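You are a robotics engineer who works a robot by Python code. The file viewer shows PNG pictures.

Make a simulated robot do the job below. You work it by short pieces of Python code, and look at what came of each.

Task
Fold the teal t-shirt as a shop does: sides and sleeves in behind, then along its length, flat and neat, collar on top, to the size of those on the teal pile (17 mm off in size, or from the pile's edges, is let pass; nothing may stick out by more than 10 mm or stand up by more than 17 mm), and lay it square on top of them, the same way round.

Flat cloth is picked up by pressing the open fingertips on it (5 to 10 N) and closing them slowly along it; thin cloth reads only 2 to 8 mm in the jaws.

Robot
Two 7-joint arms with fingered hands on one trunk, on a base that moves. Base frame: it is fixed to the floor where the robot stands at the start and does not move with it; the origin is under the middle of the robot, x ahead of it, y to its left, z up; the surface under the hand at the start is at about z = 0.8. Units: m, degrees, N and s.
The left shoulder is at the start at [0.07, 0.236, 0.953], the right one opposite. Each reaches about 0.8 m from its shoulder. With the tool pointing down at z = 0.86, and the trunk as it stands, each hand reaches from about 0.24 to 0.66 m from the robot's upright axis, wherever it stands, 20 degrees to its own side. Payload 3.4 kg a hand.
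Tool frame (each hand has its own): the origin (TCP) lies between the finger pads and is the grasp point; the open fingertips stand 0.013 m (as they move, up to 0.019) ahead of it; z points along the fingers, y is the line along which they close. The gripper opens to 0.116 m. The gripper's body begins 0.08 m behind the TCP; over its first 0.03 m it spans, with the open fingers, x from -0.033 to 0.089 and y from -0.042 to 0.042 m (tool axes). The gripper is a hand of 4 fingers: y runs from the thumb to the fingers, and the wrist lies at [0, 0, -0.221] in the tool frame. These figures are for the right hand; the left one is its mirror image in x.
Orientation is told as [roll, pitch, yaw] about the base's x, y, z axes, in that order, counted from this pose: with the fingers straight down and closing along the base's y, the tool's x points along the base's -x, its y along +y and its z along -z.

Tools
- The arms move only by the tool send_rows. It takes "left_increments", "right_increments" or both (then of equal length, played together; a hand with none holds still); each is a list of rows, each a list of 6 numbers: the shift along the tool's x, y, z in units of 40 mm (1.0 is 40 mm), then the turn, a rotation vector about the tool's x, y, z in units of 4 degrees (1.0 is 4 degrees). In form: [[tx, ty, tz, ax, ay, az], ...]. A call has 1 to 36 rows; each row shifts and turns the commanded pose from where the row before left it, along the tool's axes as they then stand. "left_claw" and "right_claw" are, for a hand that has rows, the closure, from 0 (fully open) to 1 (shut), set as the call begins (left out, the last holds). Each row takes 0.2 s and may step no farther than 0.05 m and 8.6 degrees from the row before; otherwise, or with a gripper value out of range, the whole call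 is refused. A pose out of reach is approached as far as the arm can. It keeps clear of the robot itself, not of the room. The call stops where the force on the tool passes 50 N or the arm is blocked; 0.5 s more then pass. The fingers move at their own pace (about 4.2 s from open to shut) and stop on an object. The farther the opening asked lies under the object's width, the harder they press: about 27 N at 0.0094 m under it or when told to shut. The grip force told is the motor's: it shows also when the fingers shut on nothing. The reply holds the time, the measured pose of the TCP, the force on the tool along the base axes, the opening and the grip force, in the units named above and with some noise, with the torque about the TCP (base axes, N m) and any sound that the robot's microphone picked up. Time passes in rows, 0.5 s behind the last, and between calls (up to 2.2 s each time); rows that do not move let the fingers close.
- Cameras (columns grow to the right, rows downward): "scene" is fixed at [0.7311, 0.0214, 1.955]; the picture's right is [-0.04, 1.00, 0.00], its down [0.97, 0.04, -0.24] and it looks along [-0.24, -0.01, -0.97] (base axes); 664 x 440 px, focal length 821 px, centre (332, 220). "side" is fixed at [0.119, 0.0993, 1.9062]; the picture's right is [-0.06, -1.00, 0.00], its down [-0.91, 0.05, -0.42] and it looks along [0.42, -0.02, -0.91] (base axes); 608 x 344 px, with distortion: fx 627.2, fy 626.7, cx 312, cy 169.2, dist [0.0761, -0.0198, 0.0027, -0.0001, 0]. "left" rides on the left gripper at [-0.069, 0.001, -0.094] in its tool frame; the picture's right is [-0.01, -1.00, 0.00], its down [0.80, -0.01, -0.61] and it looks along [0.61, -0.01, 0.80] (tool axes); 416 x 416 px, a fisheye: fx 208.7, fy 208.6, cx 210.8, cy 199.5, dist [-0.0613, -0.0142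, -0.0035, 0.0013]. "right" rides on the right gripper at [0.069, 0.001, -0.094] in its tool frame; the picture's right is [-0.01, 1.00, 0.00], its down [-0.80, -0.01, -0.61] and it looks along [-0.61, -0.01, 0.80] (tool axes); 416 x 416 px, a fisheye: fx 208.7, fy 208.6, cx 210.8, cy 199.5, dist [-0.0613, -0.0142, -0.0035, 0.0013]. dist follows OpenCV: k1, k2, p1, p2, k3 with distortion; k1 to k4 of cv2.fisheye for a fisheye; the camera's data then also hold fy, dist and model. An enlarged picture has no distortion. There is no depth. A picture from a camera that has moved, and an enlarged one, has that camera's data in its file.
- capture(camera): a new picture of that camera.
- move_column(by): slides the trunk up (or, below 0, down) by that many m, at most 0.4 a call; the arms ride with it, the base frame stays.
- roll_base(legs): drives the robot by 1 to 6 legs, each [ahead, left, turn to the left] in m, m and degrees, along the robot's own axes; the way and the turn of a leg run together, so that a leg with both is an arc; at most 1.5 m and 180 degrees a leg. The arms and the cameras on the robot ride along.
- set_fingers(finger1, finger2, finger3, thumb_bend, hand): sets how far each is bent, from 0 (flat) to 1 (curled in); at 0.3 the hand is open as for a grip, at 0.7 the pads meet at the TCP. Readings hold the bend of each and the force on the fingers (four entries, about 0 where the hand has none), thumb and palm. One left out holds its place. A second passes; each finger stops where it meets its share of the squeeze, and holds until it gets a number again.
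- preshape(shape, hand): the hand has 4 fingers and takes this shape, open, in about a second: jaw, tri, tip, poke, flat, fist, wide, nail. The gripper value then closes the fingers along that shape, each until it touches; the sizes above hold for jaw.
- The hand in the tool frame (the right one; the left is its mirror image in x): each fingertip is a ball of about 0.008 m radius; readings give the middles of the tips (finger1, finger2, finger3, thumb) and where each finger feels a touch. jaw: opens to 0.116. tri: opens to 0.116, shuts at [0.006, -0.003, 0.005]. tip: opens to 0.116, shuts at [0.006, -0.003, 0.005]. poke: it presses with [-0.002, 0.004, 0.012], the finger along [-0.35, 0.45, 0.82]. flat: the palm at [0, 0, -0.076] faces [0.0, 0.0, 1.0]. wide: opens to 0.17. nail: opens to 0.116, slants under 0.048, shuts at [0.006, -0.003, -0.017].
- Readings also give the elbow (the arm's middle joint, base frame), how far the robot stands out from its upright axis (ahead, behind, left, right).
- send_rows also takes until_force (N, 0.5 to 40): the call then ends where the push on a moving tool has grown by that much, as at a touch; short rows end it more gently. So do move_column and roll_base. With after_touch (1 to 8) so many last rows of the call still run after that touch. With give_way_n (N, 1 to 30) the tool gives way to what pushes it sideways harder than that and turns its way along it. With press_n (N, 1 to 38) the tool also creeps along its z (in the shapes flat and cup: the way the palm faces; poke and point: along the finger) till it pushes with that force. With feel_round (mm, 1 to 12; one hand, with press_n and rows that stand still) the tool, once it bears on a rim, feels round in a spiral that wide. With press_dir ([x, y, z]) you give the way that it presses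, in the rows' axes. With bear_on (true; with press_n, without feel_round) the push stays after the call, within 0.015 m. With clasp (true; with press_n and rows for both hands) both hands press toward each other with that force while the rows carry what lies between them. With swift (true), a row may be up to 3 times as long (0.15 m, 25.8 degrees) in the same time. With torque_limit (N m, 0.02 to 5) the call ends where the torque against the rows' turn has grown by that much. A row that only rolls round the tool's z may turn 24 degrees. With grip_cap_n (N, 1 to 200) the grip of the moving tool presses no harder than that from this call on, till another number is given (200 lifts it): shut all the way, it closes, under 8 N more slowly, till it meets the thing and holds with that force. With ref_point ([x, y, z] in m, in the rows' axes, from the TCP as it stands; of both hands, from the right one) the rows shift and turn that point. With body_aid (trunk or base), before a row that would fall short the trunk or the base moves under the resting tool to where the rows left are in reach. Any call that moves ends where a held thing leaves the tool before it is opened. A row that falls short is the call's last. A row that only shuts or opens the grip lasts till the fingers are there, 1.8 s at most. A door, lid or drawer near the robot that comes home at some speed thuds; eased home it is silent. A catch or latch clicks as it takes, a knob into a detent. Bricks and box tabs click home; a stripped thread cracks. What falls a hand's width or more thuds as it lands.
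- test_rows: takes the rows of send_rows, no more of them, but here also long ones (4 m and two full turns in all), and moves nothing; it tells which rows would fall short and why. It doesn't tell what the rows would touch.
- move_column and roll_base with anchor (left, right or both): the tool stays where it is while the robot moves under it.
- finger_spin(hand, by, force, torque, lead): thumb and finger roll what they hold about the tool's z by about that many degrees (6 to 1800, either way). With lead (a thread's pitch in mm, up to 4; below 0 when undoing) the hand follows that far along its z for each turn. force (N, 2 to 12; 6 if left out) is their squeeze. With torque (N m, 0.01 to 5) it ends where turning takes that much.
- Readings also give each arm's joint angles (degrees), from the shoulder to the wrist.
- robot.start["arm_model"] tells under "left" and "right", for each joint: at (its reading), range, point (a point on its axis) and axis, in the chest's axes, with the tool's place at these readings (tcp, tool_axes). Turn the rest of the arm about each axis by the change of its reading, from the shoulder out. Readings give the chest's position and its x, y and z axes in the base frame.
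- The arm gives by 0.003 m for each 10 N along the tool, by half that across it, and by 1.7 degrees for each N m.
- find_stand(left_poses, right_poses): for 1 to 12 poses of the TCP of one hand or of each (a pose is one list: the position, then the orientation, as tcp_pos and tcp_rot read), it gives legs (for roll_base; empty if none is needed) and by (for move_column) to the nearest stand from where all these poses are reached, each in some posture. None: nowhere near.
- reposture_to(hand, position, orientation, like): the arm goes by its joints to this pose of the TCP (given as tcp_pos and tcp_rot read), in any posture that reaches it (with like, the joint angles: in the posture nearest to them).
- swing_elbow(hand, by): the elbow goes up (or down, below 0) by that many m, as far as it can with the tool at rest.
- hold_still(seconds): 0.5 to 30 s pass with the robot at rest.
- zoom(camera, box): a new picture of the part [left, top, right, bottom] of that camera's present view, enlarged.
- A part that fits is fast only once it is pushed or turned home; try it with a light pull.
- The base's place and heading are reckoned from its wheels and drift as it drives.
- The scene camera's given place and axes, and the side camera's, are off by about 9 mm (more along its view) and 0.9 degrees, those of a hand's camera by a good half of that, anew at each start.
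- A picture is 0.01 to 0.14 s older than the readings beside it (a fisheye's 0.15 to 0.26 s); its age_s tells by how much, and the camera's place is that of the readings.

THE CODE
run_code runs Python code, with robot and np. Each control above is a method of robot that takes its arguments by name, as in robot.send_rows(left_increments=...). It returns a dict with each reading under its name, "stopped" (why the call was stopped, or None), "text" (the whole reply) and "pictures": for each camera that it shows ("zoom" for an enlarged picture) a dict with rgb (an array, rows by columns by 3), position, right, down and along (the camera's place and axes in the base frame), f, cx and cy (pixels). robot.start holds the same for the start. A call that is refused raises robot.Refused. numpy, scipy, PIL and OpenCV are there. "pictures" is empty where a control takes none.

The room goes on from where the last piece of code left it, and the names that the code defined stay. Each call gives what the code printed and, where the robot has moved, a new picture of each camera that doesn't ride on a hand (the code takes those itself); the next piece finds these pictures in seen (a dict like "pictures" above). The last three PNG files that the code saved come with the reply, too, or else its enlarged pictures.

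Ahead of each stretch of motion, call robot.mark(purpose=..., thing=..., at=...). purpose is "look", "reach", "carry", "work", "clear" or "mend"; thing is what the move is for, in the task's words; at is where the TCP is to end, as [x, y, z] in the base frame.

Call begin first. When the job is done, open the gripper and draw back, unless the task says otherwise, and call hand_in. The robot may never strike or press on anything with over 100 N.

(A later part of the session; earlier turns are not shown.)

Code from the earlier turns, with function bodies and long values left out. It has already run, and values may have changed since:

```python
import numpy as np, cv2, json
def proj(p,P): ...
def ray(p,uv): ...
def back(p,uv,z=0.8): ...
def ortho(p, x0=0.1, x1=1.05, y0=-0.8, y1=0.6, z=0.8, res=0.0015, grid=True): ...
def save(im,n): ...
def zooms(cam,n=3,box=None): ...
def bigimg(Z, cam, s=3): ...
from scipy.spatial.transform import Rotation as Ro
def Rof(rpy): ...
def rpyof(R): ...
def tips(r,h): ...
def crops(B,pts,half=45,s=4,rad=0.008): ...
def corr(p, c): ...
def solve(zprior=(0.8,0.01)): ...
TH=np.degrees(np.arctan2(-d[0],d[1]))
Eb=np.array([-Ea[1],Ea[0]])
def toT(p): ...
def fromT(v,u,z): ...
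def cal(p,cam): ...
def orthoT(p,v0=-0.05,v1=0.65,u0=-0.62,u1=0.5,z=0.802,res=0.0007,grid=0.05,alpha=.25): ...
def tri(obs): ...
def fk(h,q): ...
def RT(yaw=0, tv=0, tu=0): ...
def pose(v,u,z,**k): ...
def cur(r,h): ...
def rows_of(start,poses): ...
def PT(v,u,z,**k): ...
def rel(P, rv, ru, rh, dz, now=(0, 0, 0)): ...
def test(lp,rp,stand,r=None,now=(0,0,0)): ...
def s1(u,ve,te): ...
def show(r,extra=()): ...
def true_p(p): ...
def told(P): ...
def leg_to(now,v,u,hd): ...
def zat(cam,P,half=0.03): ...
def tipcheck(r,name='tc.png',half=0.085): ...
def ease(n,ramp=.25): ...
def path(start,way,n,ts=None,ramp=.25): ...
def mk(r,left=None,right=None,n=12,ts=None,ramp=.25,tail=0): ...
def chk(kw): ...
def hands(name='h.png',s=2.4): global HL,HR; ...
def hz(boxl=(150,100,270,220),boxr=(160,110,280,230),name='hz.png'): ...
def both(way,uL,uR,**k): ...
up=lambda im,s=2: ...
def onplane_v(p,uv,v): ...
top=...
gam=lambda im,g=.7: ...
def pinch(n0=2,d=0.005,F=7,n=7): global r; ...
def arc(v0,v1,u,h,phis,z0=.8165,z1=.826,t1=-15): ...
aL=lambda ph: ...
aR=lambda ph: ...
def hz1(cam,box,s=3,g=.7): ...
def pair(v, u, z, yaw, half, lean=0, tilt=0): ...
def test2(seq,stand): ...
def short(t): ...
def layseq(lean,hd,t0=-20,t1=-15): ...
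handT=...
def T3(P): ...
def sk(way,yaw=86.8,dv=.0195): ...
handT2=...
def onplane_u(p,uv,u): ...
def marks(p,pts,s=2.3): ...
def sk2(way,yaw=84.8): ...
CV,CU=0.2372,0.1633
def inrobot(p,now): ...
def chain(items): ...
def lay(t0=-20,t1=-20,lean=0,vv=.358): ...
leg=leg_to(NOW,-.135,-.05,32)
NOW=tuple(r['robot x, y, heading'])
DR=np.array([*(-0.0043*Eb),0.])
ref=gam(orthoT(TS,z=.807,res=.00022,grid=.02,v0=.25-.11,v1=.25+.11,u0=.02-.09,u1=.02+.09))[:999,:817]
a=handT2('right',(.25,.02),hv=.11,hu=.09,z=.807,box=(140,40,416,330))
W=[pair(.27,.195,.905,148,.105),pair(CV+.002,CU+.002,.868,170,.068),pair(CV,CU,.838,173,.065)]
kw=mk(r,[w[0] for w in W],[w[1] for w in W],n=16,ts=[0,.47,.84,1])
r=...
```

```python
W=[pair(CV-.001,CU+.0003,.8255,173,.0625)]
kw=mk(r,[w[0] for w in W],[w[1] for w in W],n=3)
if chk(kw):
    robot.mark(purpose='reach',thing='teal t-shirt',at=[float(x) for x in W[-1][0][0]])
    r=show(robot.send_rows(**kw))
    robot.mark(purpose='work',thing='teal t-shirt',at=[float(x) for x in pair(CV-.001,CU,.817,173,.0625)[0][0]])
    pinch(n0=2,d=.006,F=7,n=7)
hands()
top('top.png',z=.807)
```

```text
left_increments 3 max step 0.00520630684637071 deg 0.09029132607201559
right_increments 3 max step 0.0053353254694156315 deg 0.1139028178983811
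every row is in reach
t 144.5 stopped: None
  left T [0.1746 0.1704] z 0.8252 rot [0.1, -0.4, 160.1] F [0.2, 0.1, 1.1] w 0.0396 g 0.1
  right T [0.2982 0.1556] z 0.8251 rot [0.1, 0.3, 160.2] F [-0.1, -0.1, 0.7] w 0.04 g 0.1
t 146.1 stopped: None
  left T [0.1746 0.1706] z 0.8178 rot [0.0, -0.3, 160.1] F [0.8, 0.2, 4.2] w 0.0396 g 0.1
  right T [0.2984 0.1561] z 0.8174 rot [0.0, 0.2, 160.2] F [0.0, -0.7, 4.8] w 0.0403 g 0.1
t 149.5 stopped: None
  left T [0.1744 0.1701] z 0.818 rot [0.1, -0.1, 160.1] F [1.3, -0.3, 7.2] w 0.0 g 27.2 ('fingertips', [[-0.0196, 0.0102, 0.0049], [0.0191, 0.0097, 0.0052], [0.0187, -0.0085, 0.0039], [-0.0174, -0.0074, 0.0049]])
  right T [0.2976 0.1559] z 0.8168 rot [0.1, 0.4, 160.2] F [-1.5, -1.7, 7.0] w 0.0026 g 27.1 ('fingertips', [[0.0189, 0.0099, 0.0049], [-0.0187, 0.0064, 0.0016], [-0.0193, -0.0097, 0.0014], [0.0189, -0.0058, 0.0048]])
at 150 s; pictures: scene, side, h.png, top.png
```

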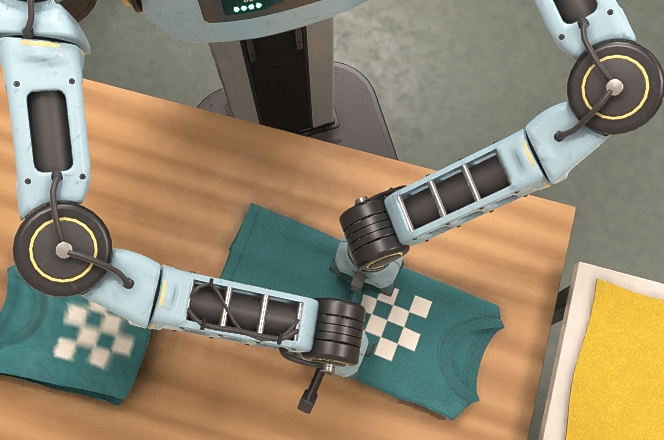

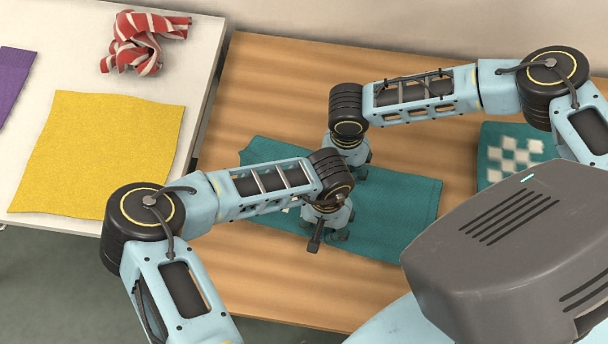

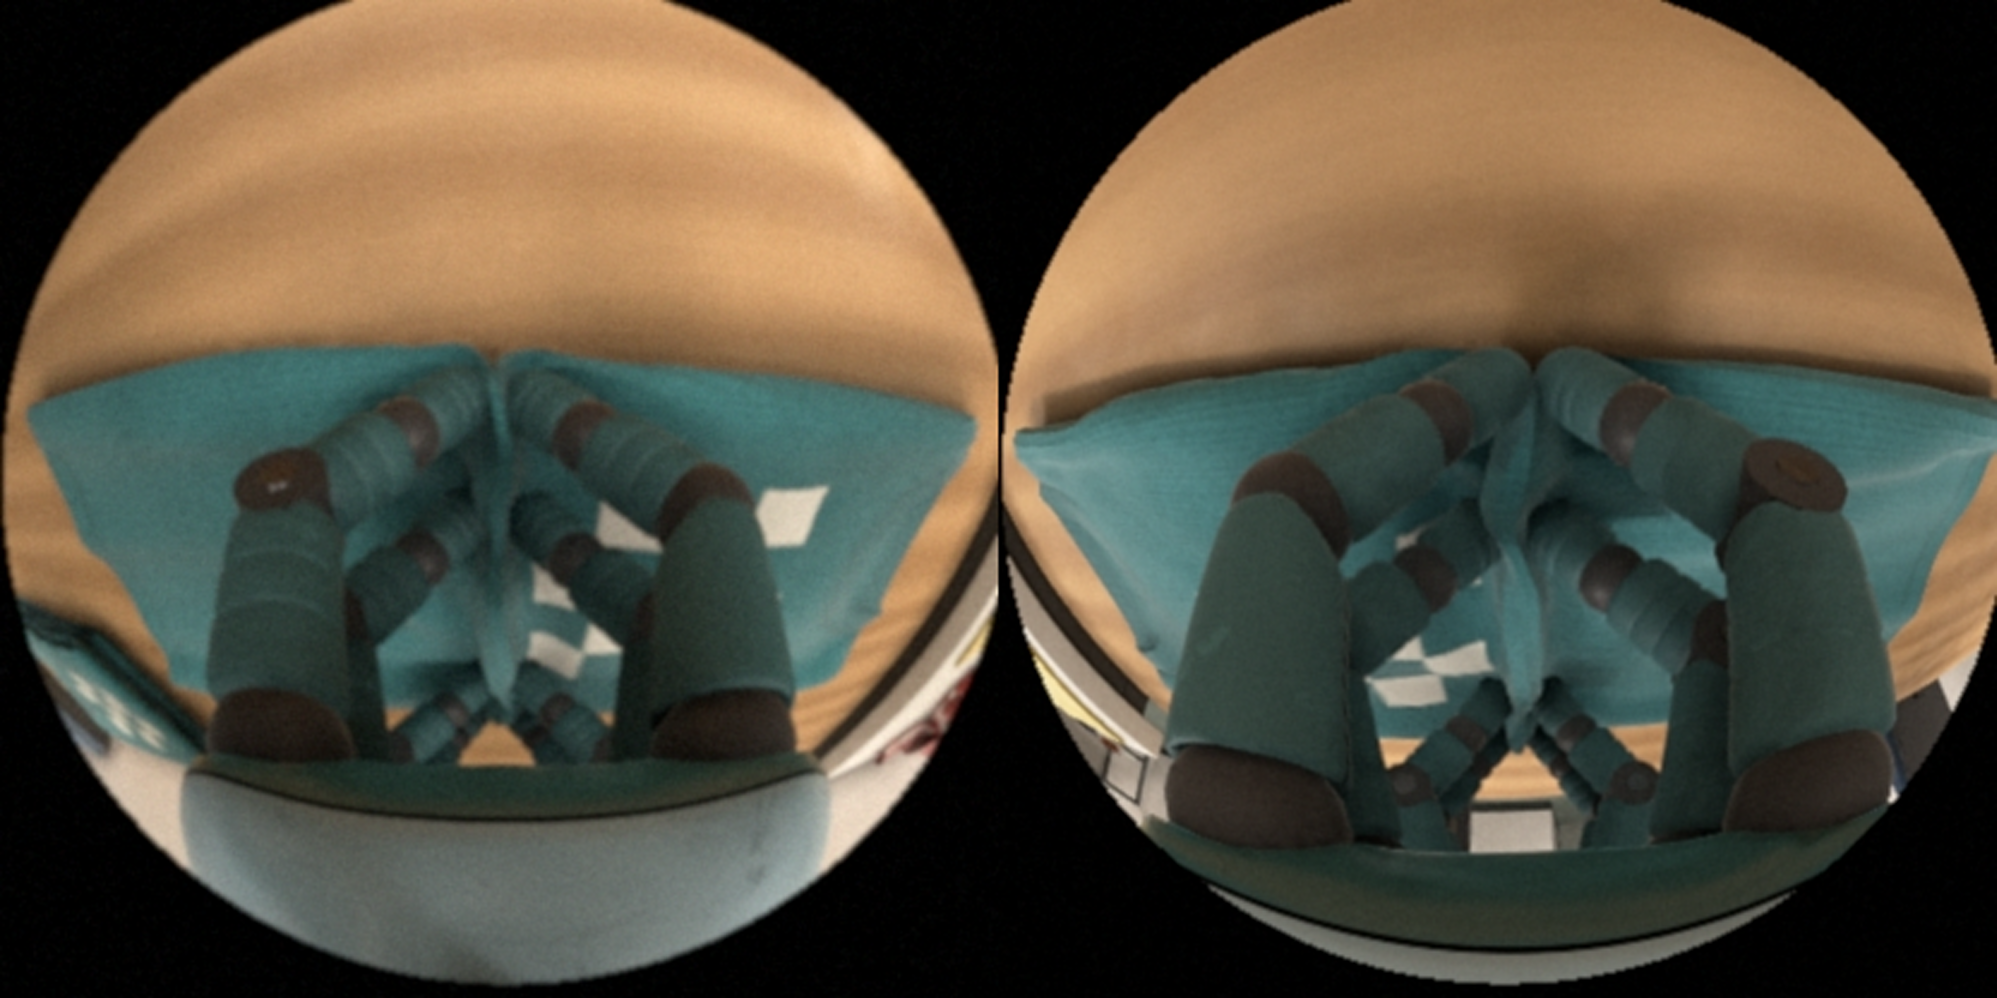

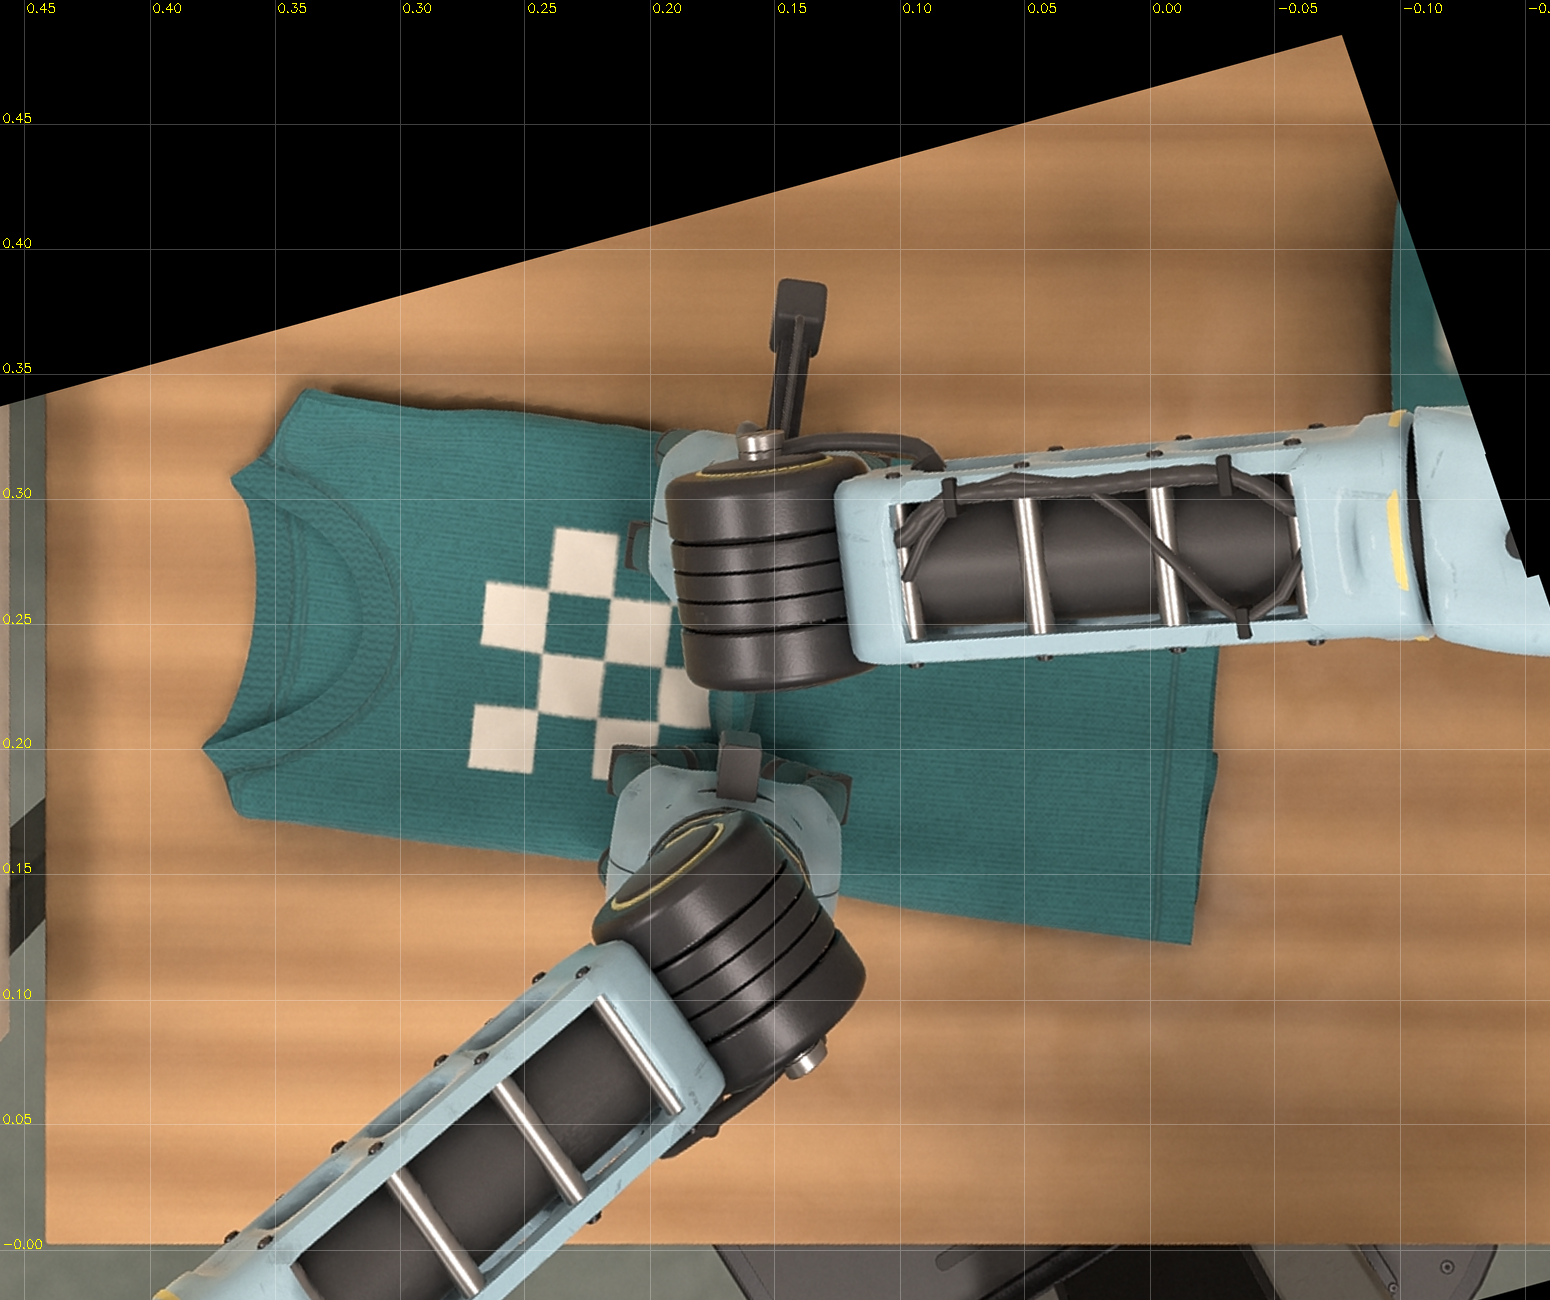

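```python
W=[pair(CV-.001,CU,.875,173,.0625)]
kw=mk(r,[w[0] for w in W],[w[1] for w in W],n=7)
if chk(kw):
    robot.mark(purpose='work',thing='teal t-shirt',at=[float(x) for x in W[-1][0][0]])
    r=show(robot.send_rows(**kw),['fingertips'])
hands()
hz((130,90,290,220),(140,90,300,220))
```

```text
left_increments 7 max step 0.010169376521129684 deg 0.028470900897716766
right_increments 7 max step 0.010382855490218522 deg 0.07369332510951605
every row is in reach
t 151.4 stopped: None
  left T [0.1742 0.1714] z 0.8726 rot [0.1, -0.3, 160.1] F [0.8, 0.4, 0.3] w 0.0 g 27.3 ('fingertips', [[-0.0196, 0.0102, 0.0049], [0.0191, 0.0097, 0.0052], [0.0187, -0.0085, 0.0039], [-0.0174, -0.0074, 0.0049]])
  right T [0.2986 0.1556] z 0.8721 rot [0.2, -0.2, 160.3] F [0.1, 0.1, -1.1] w 0.0026 g 27.1 ('fingertips', [[0.0189, 0.0099, 0.0049], [-0.0187, 0.0064, 0.0016], [-0.0193, -0.0097, 0.0014], [0.0189, -0.0058, 0.0048]])
at 151 s; pictures: scene, side, h.png, hz.png
```

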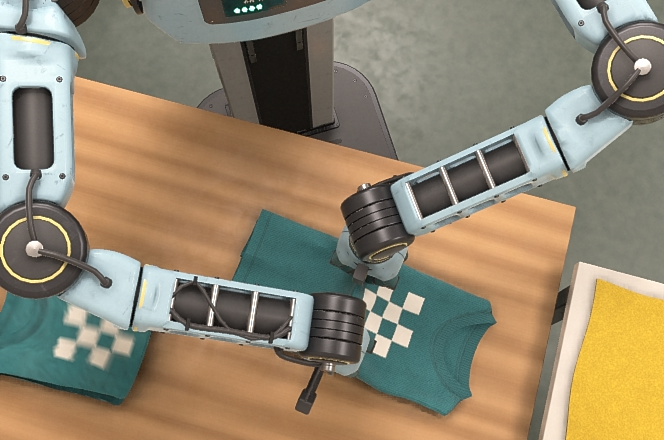

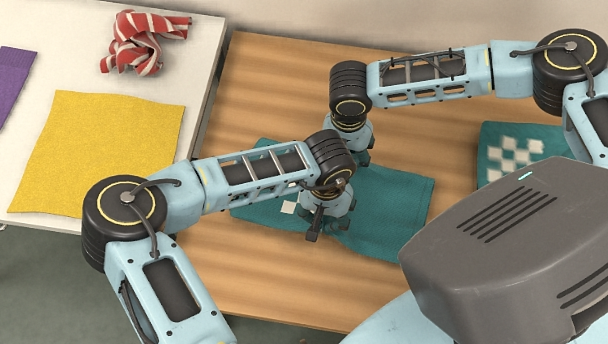

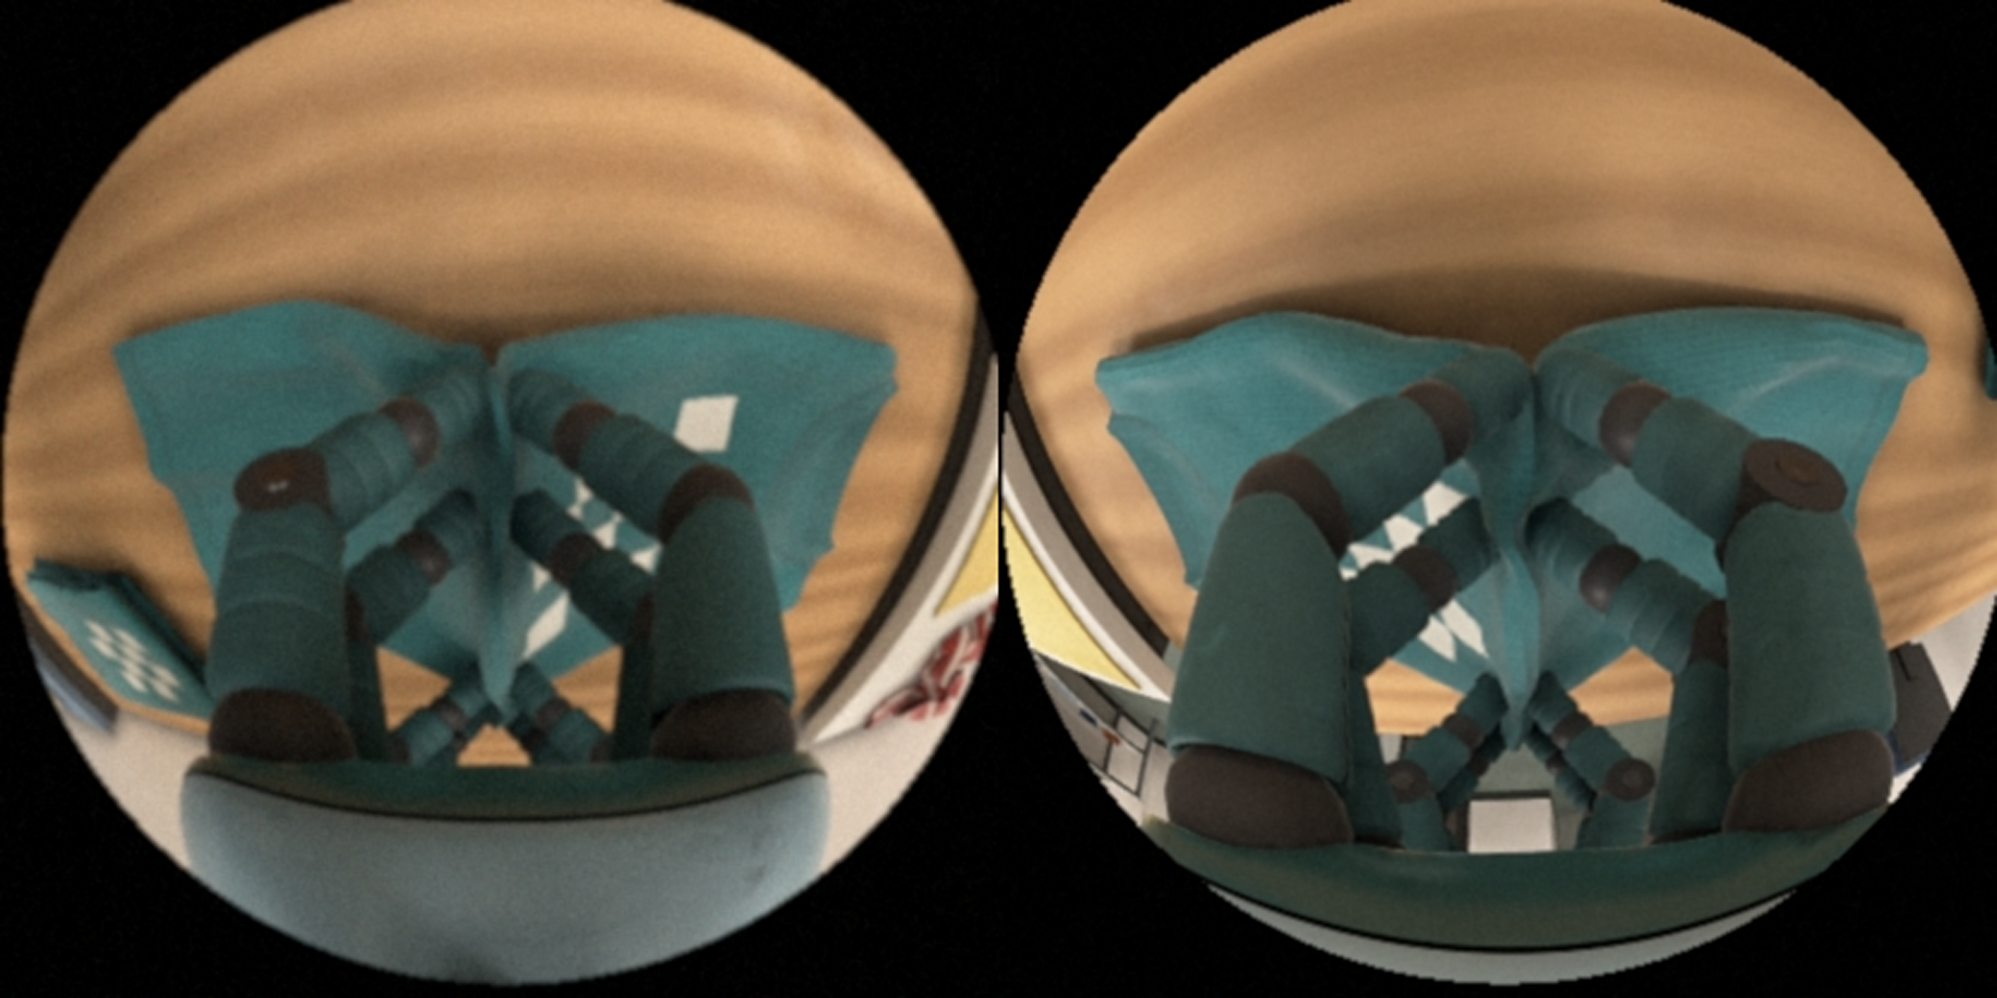

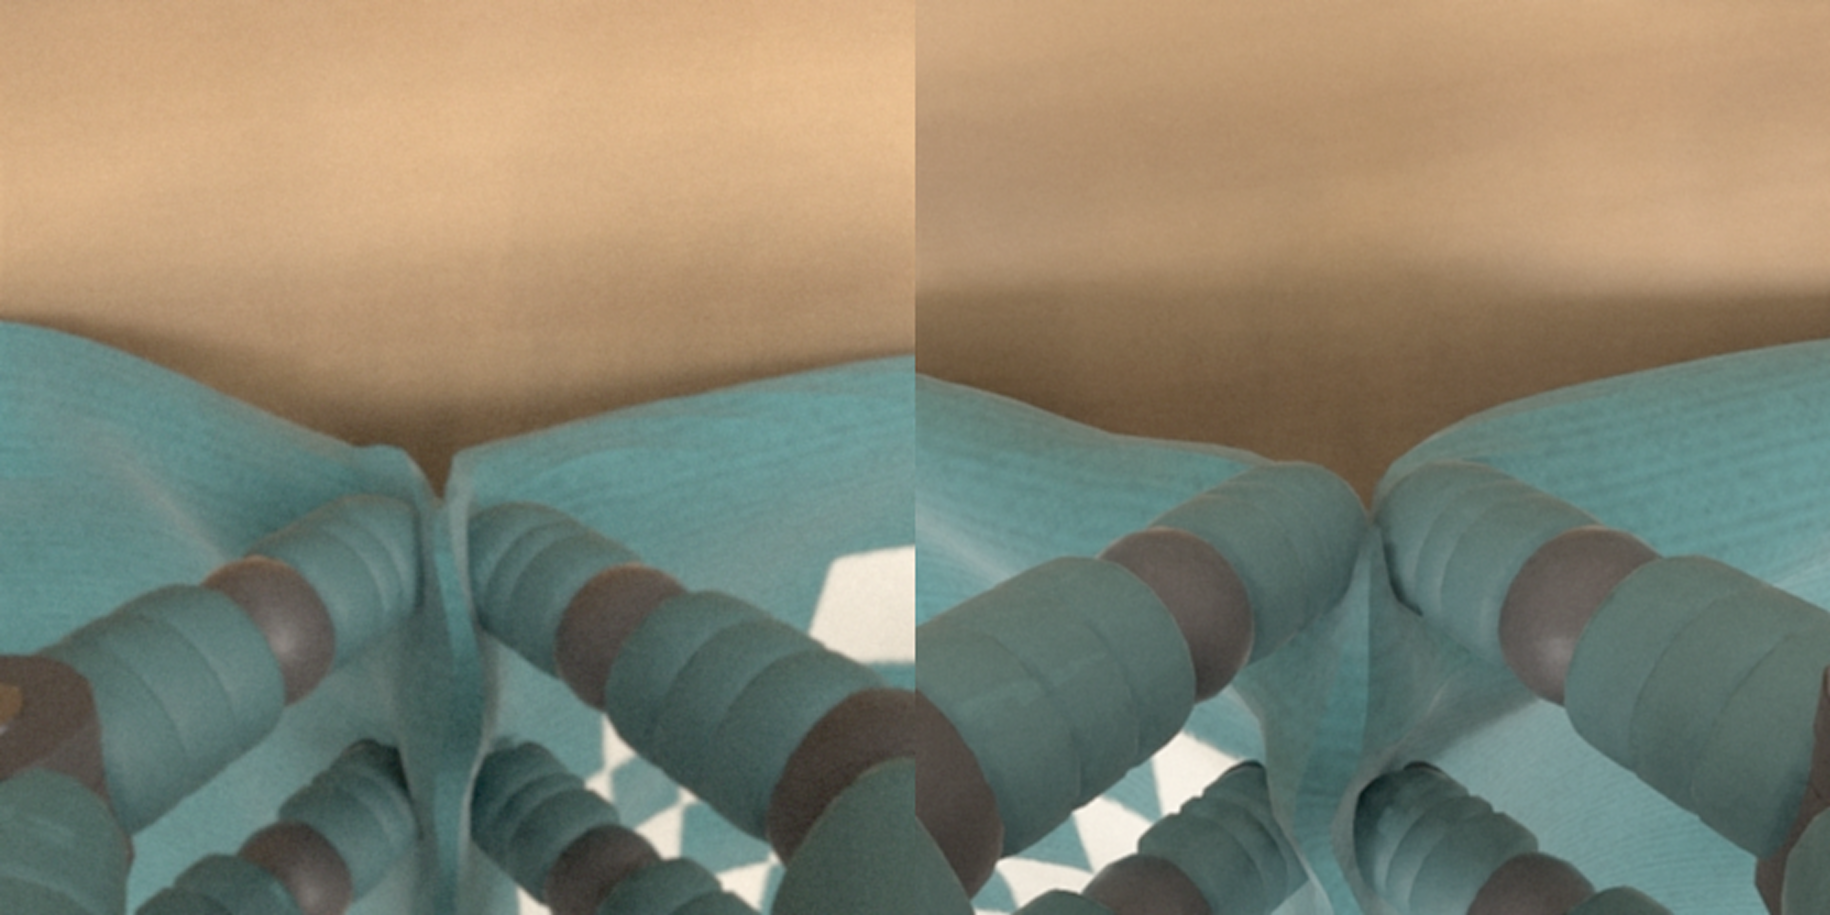

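```python
W=[pair(CV-.001,CU,1.075,173,.0625)]
kw=mk(r,[w[0] for w in W],[w[1] for w in W],n=20,ramp=.3)
if chk(kw):
    robot.mark(purpose='work',thing='teal t-shirt',at=[float(x) for x in W[-1][0][0]])
    r=show(robot.send_rows(**kw),['fingertips'])
hands()
hz((130,60,290,220),(140,60,300,220))
a=zat('scene',fromT(CV,CU,.95),.16); b=zat('side',fromT(CV,CU,.95),.16)
save(np.hstack([up(gam(a['rgb']),1.5)[:510],up(gam(b['rgb']),1.5)[:510]]),'z.png')
```

```text
left_increments 20 max step 0.013529447219763234 deg 0.021706202838683575
right_increments 20 max step 0.013562861885849676 deg 0.02070558728600651
every row is in reach
t 156.0 stopped: None
  left T [0.1733 0.1711] z 1.0748 rot [0.0, 0.2, 160.2] F [1.3, -0.2, -0.1] w 0.0 g 27.4 ('fingertips', [[-0.0196, 0.0102, 0.0049], [0.0191, 0.0097, 0.0052], [0.0187, -0.0085, 0.0039], [-0.0174, -0.0074, 0.0049]])
  right T [0.2989 0.1556] z 1.0757 rot [0.2, -0.1, 159.8] F [-0.8, 0.6, -0.3] w 0.0026 g 26.3 ('fingertips', [[0.0189, 0.0099, 0.0049], [-0.0187, 0.0064, 0.0016], [-0.0193, -0.0097, 0.0014], [0.0189, -0.0058, 0.0048]])
at 156 s; pictures: scene, side, h.png, hz.png, z.png
```

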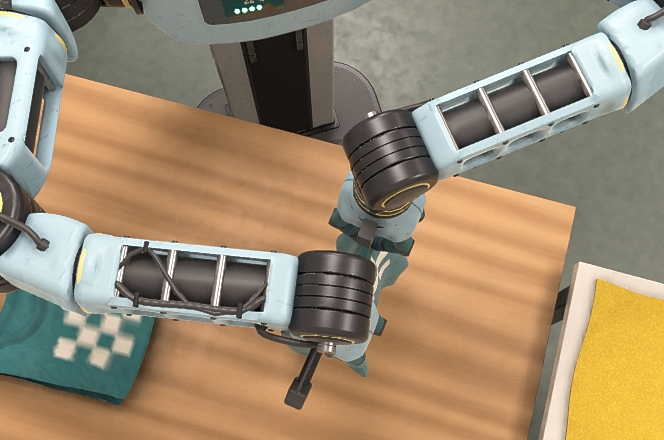

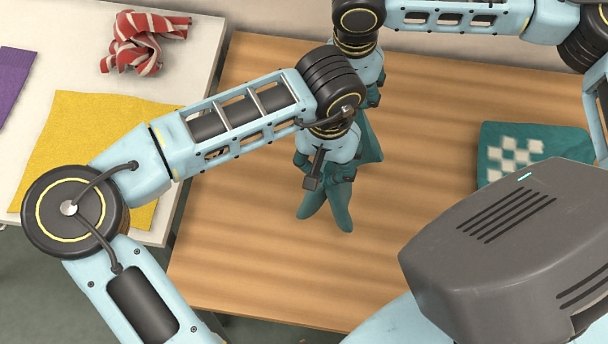

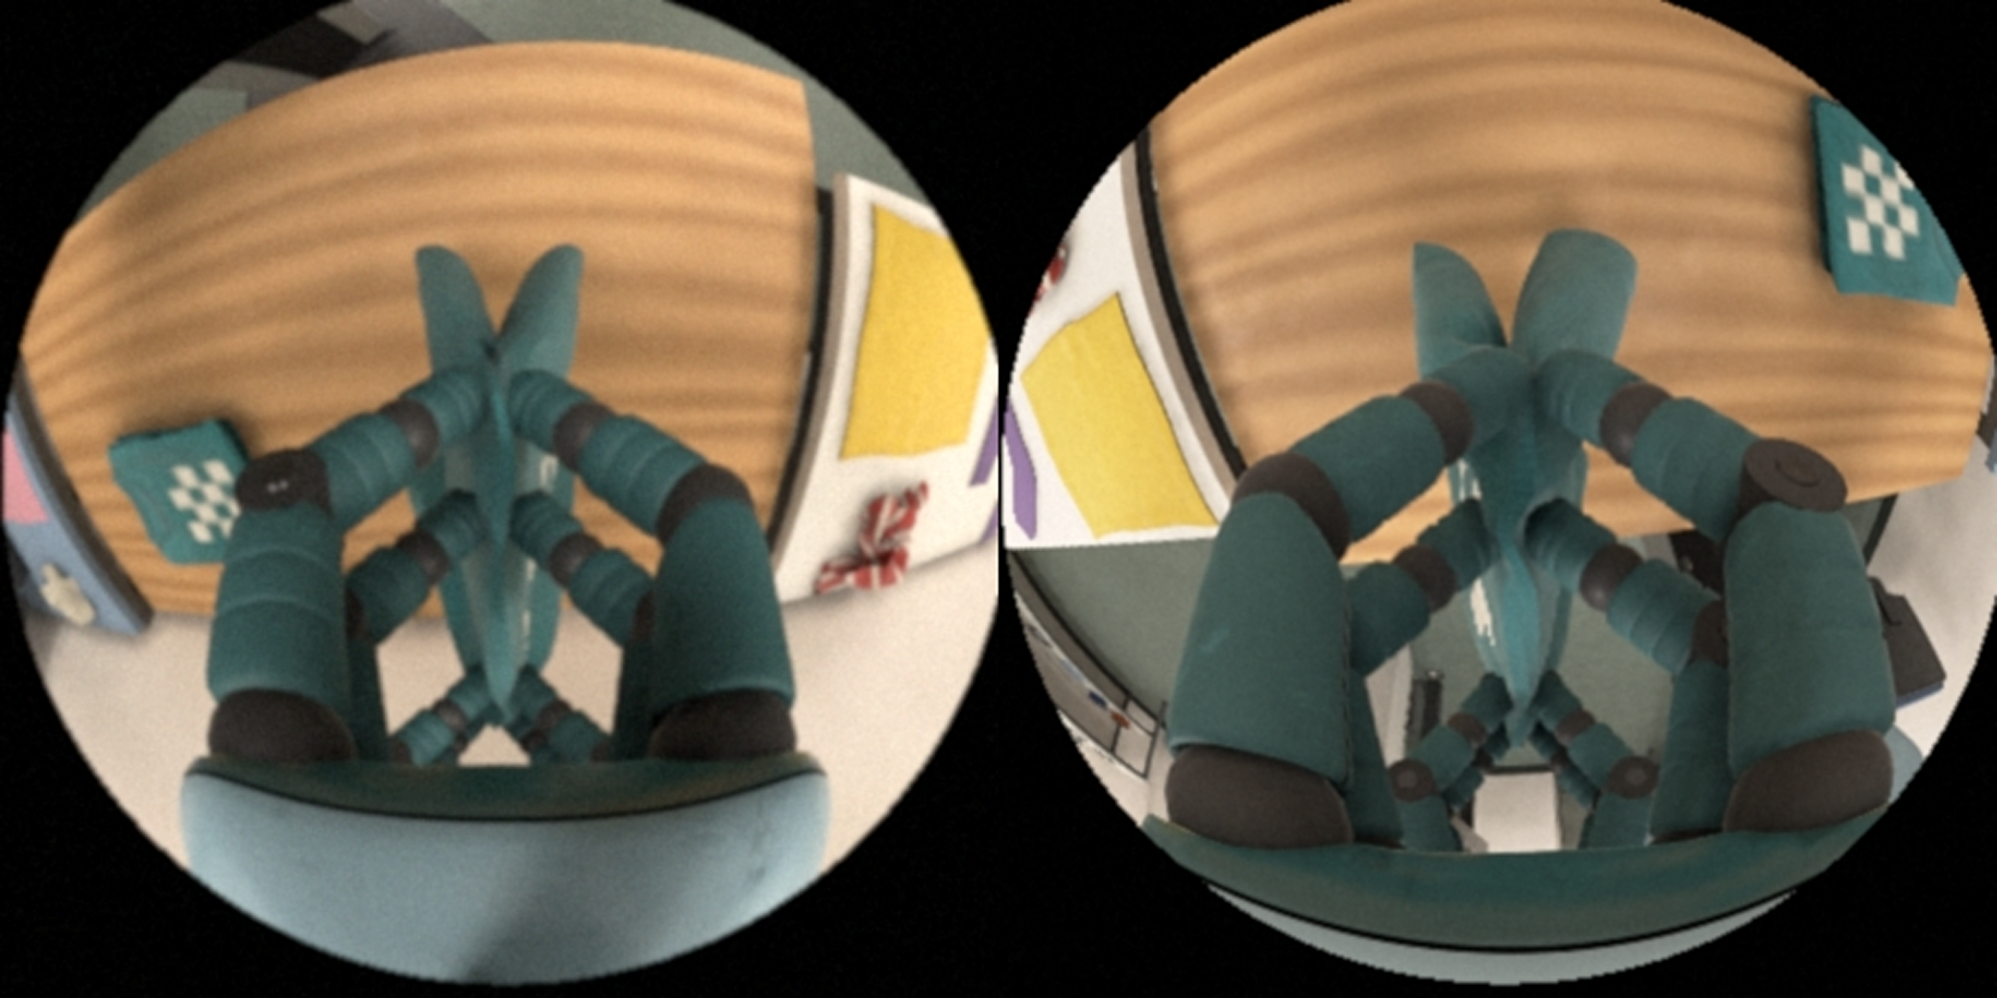

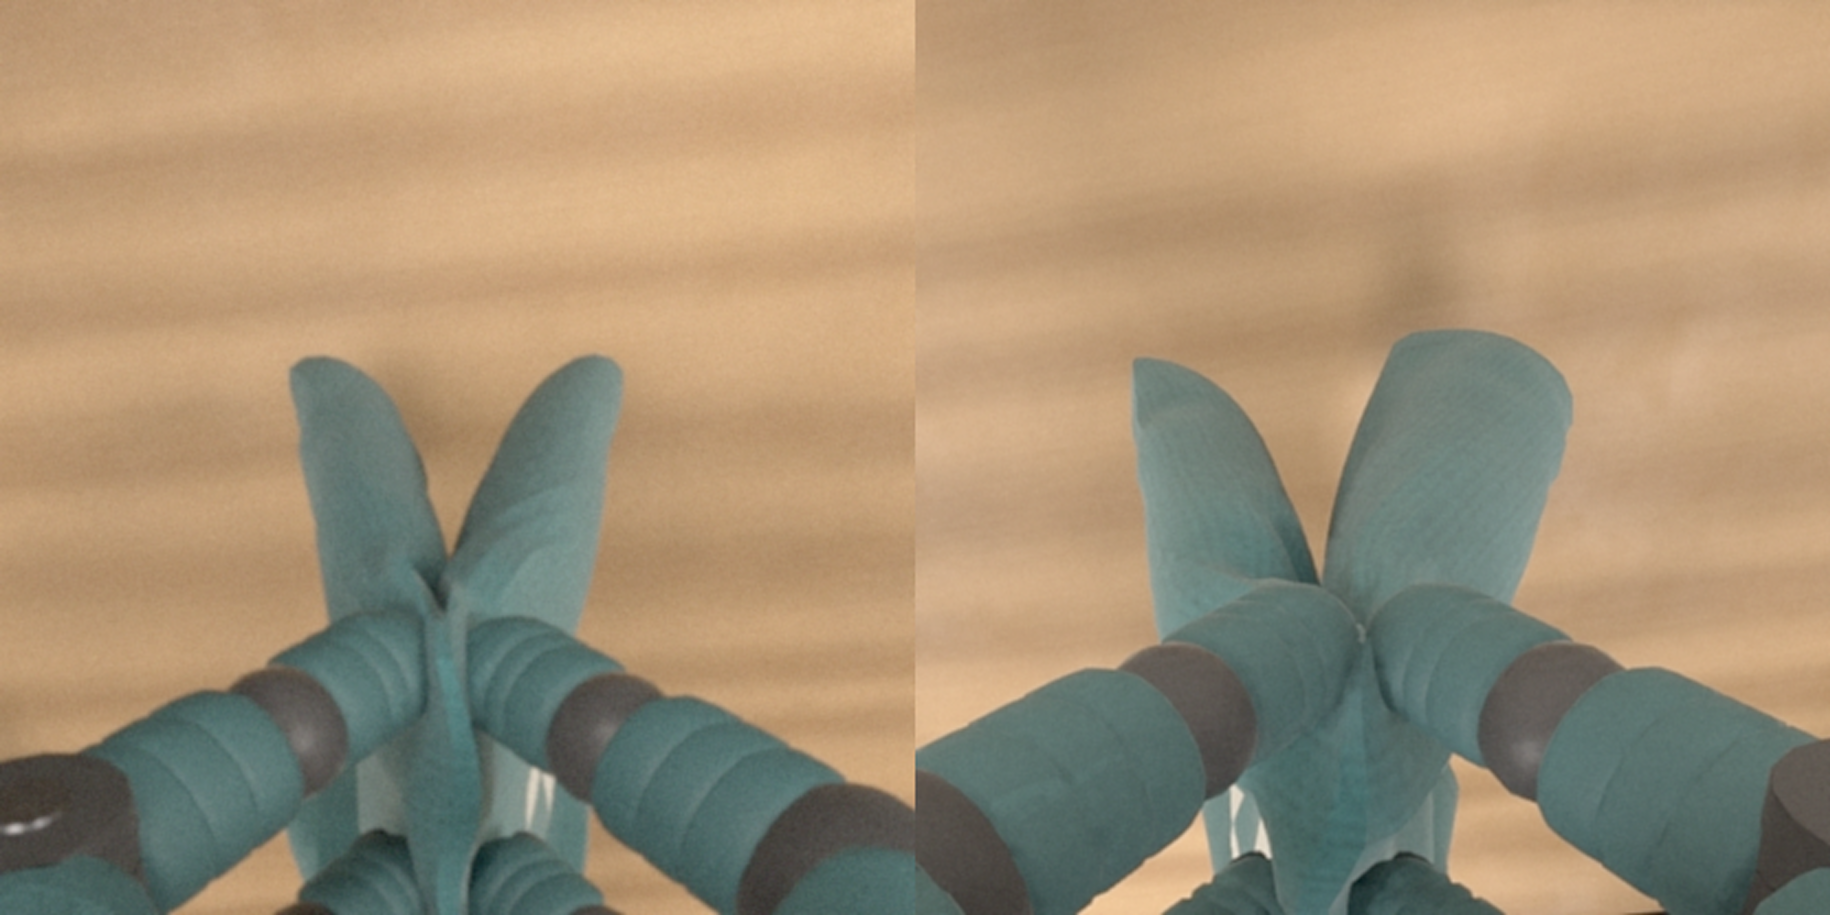

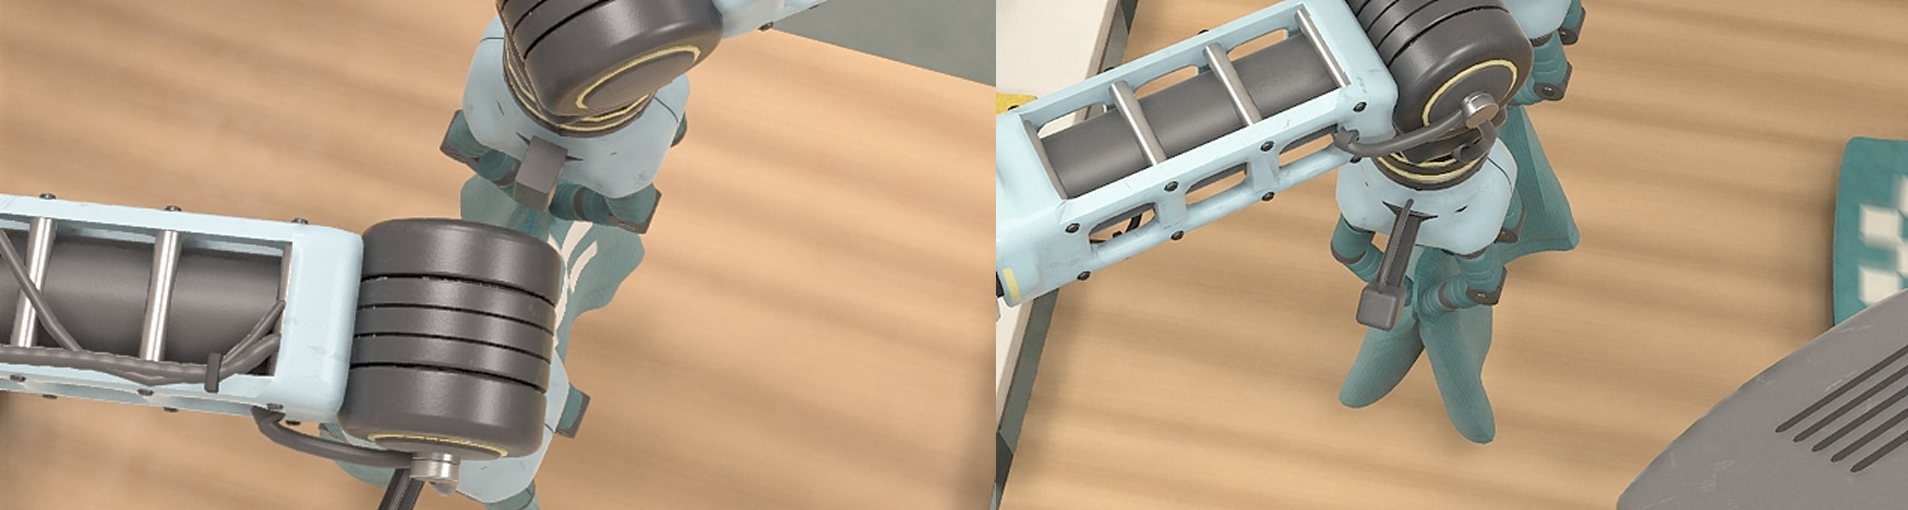

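```python
def hcam(cam,box):
    p=dict(cal(robot.zoom(camera=cam,box=list(box))['pictures']['zoom'],cam)); Rz=Ro.from_euler('z',DR[2]).as_matrix(); p['position']=true_p(p['position'])
    for k in('right','down','along'): p[k]=Rz@p[k]
    return p
pl=hcam('left',(130,60,290,220)); pr=hcam('right',(140,60,300,220))
def st_(P):
    v,u=toT(P); a=np.radians(7); return np.round([ (u-CU)*np.cos(a)+(v-CV+.001)*np.sin(a), (v-CV+.001)*np.cos(a)-(u-CU)*np.sin(a), P[2]-1.075],4)
sb=lambda x,y:((x-996)/1.5,y/1.5)
print('hem near',st_(tri([(pl,(312/2.2,358/2.2)),(b,sb(1483,441))])))
print('collar near',st_(tri([(pl,(603/2.2,358/2.2)),(b,sb(1351,405))])))
print('hem far outer',st_(tri([(pr,((1570-915)/2.2,395/2.2)),(b,sb(1577,243))])))
print('collar far',st_(tri([(pr,((1136-915)/2.2,359/2.2)),(a,(535/1.5,520/1.5))])))
for nm,p,q in [('hem far outer',pr,(655,395)),('hem far inner',pr,(485,340)),('collar far',pr,(221,359)),('hem near',pl,(295,370)),('col near',pl,(620,375))]:
    print(nm,[st_(back(p,[(q[0]/2.2,q[1]/2.2)],z)[0]) for z in(.885,)])
a2=zat('scene',fromT(CV,CU,.88),.13)
save(np.hstack([up(gam(a2['rgb']),2)[:680],up(gam(zat('side',fromT(CV,CU,.88),.14)['rgb']),2)[:680]]),'z.png')
```

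```text
hem near [-0.0436 -0.0829 -0.1949]
collar near [ 0.0419 -0.0864 -0.1836]
hem far outer [-0.0685  0.0686 -0.1922]
collar far [ 0.052   0.0782 -0.178 ]
hem far outer [array([-0.0686,  0.0692, -0.19  ])]
hem far inner [array([-0.0187,  0.0842, -0.19  ])]
collar far [array([ 0.0562,  0.0807, -0.19  ])]
hem near [array([-0.0476, -0.0812, -0.19  ])]
col near [array([ 0.0489, -0.0807, -0.19  ])]
at 156 s; pictures: none, as the robot has not moved
```

```python
YW=1.7
def PP(u,z,tilt,dv=0,yaw=None,half=.0625): return pair(.3585-(u+.2)*np.tan(np.radians(YW))+dv,u,z,YW if yaw is None else yaw,half,0,tilt)
def lay(t0=-20,t1=-20): return [PP(-.37,1.07,t0),PP(-.37,1.01,t0),PP(-.25,1.0,t0),PP(-.18,.93,t0),PP(-.105,.858,t1),PP(-.1,.92,t1/2)]
A=(*toT(true_p(np.r_[NOW[:2],0])),NOW[2]-TH,0); print(A)
pre=[(p,A) for p in [pair(.27,.15,1.075,130,.0625),pair(.33,.13,1.075,85,.0625,0,-10)]]
for v in(-.1,-.08,-.06):
  for u in(-.06,-.085,-.11):
    for hd in(-11,-15,-19):
        B=(v,u,hd,0); print(B,chain(pre+[(p,B) for p in lay()]))
```

```text
(np.float64(-0.13318255264465534), np.float64(-0.049169186672492135), np.float64(32.82593916640279), 0)
(-0.1, -0.06, -11, 0) l r3 joint 2 at its end (1 is at  0.042
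(-0.1, -0.06, -15, 0) l r3 joint 2 at its end (1 is at  0.017
(-0.1, -0.06, -19, 0) OK
(-0.1, -0.085, -11, 0) l r3 joint 2 at its end (1 is at  0.017
(-0.1, -0.085, -15, 0) OK
(-0.1, -0.085, -19, 0) OK
(-0.1, -0.11, -11, 0) OK
(-0.1, -0.11, -15, 0) OK
(-0.1, -0.11, -19, 0) r r7 the arm would meet the robot 0.032
(-0.08, -0.06, -11, 0) l r3 joint 2 at its end (1 is at  0.029
(-0.08, -0.06, -15, 0) OK
(-0.08, -0.06, -19, 0) OK
(-0.08, -0.085, -11, 0) OK
(-0.08, -0.085, -15, 0) OK
(-0.08, -0.085, -19, 0) OK
(-0.08, -0.11, -11, 0) OK
(-0.08, -0.11, -15, 0) OK
(-0.08, -0.11, -19, 0) r r7 the arm would meet the robot 0.02
(-0.06, -0.06, -11, 0) l r3 joint 2 at its end (1 is at  0.015
(-0.06, -0.06, -15, 0) OK
(-0.06, -0.06, -19, 0) OK
(-0.06, -0.085, -11, 0) OK
(-0.06, -0.085, -15, 0) OK
(-0.06, -0.085, -19, 0) OK
(-0.06, -0.11, -11, 0) OK
(-0.06, -0.11, -15, 0) OK
(-0.06, -0.11, -19, 0) r r7 the arm would meet the robot 0.012
at 156 s; pictures: scene, side
```

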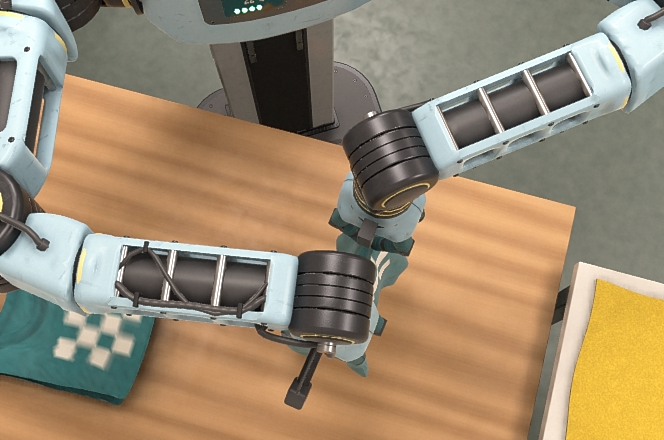

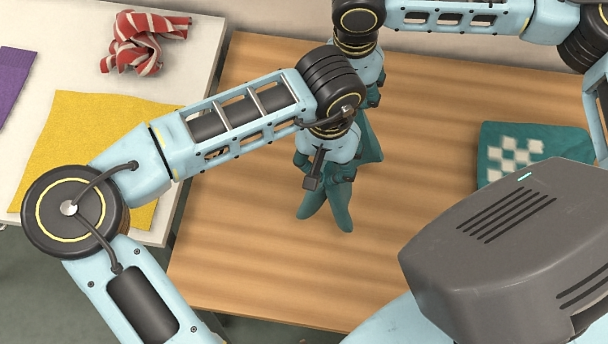

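```python
leg=leg_to(NOW,-.085,-.085,-15); print(leg)
robot.mark(purpose='carry',thing='teal t-shirt',at=[float(x) for x in PP(-.37,1.012,-20)[0][0]])
r=show(robot.roll_base(legs=[leg]),['fingertips']); NOW=tuple(r['robot x, y, heading']); print(NOW,T3(true_p(np.r_[NOW[:2],0])),NOW[2]-TH)
K=tipcheck(r)
hands()
```

```text
[0.04329535798876602, -0.04413341567795708, -47.82593916640279]
t 159.4 stopped: None
  left T [ 0.2853 -0.159 ] z 1.075 rot [0.0, 0.2, 113.3] F [0.6, -0.5, 0.2] w 0.0 g 27.3 ('fingertips', [[-0.0196, 0.0102, 0.0049], [0.0191, 0.0097, 0.0052], [0.019, -0.0092, 0.0044], [-0.0185, -0.0076, 0.0045]])
  right T [ 0.3591 -0.2617] z 1.0756 rot [0.1, -0.2, 112.8] F [-1.3, 0.1, -0.1] w 0.0026 g 26.2 ('fingertips', [[0.0189, 0.0099, 0.0049], [-0.0187, 0.0064, 0.0016], [-0.0193, -0.0097, 0.0014], [0.018, -0.0051, 0.005]])
(0.1979, -0.1274, -27.1) [-0.0883 -0.0846  0.    ] -14.27406083359721
at 161 s; pictures: scene, side, tc.png, h.png
```

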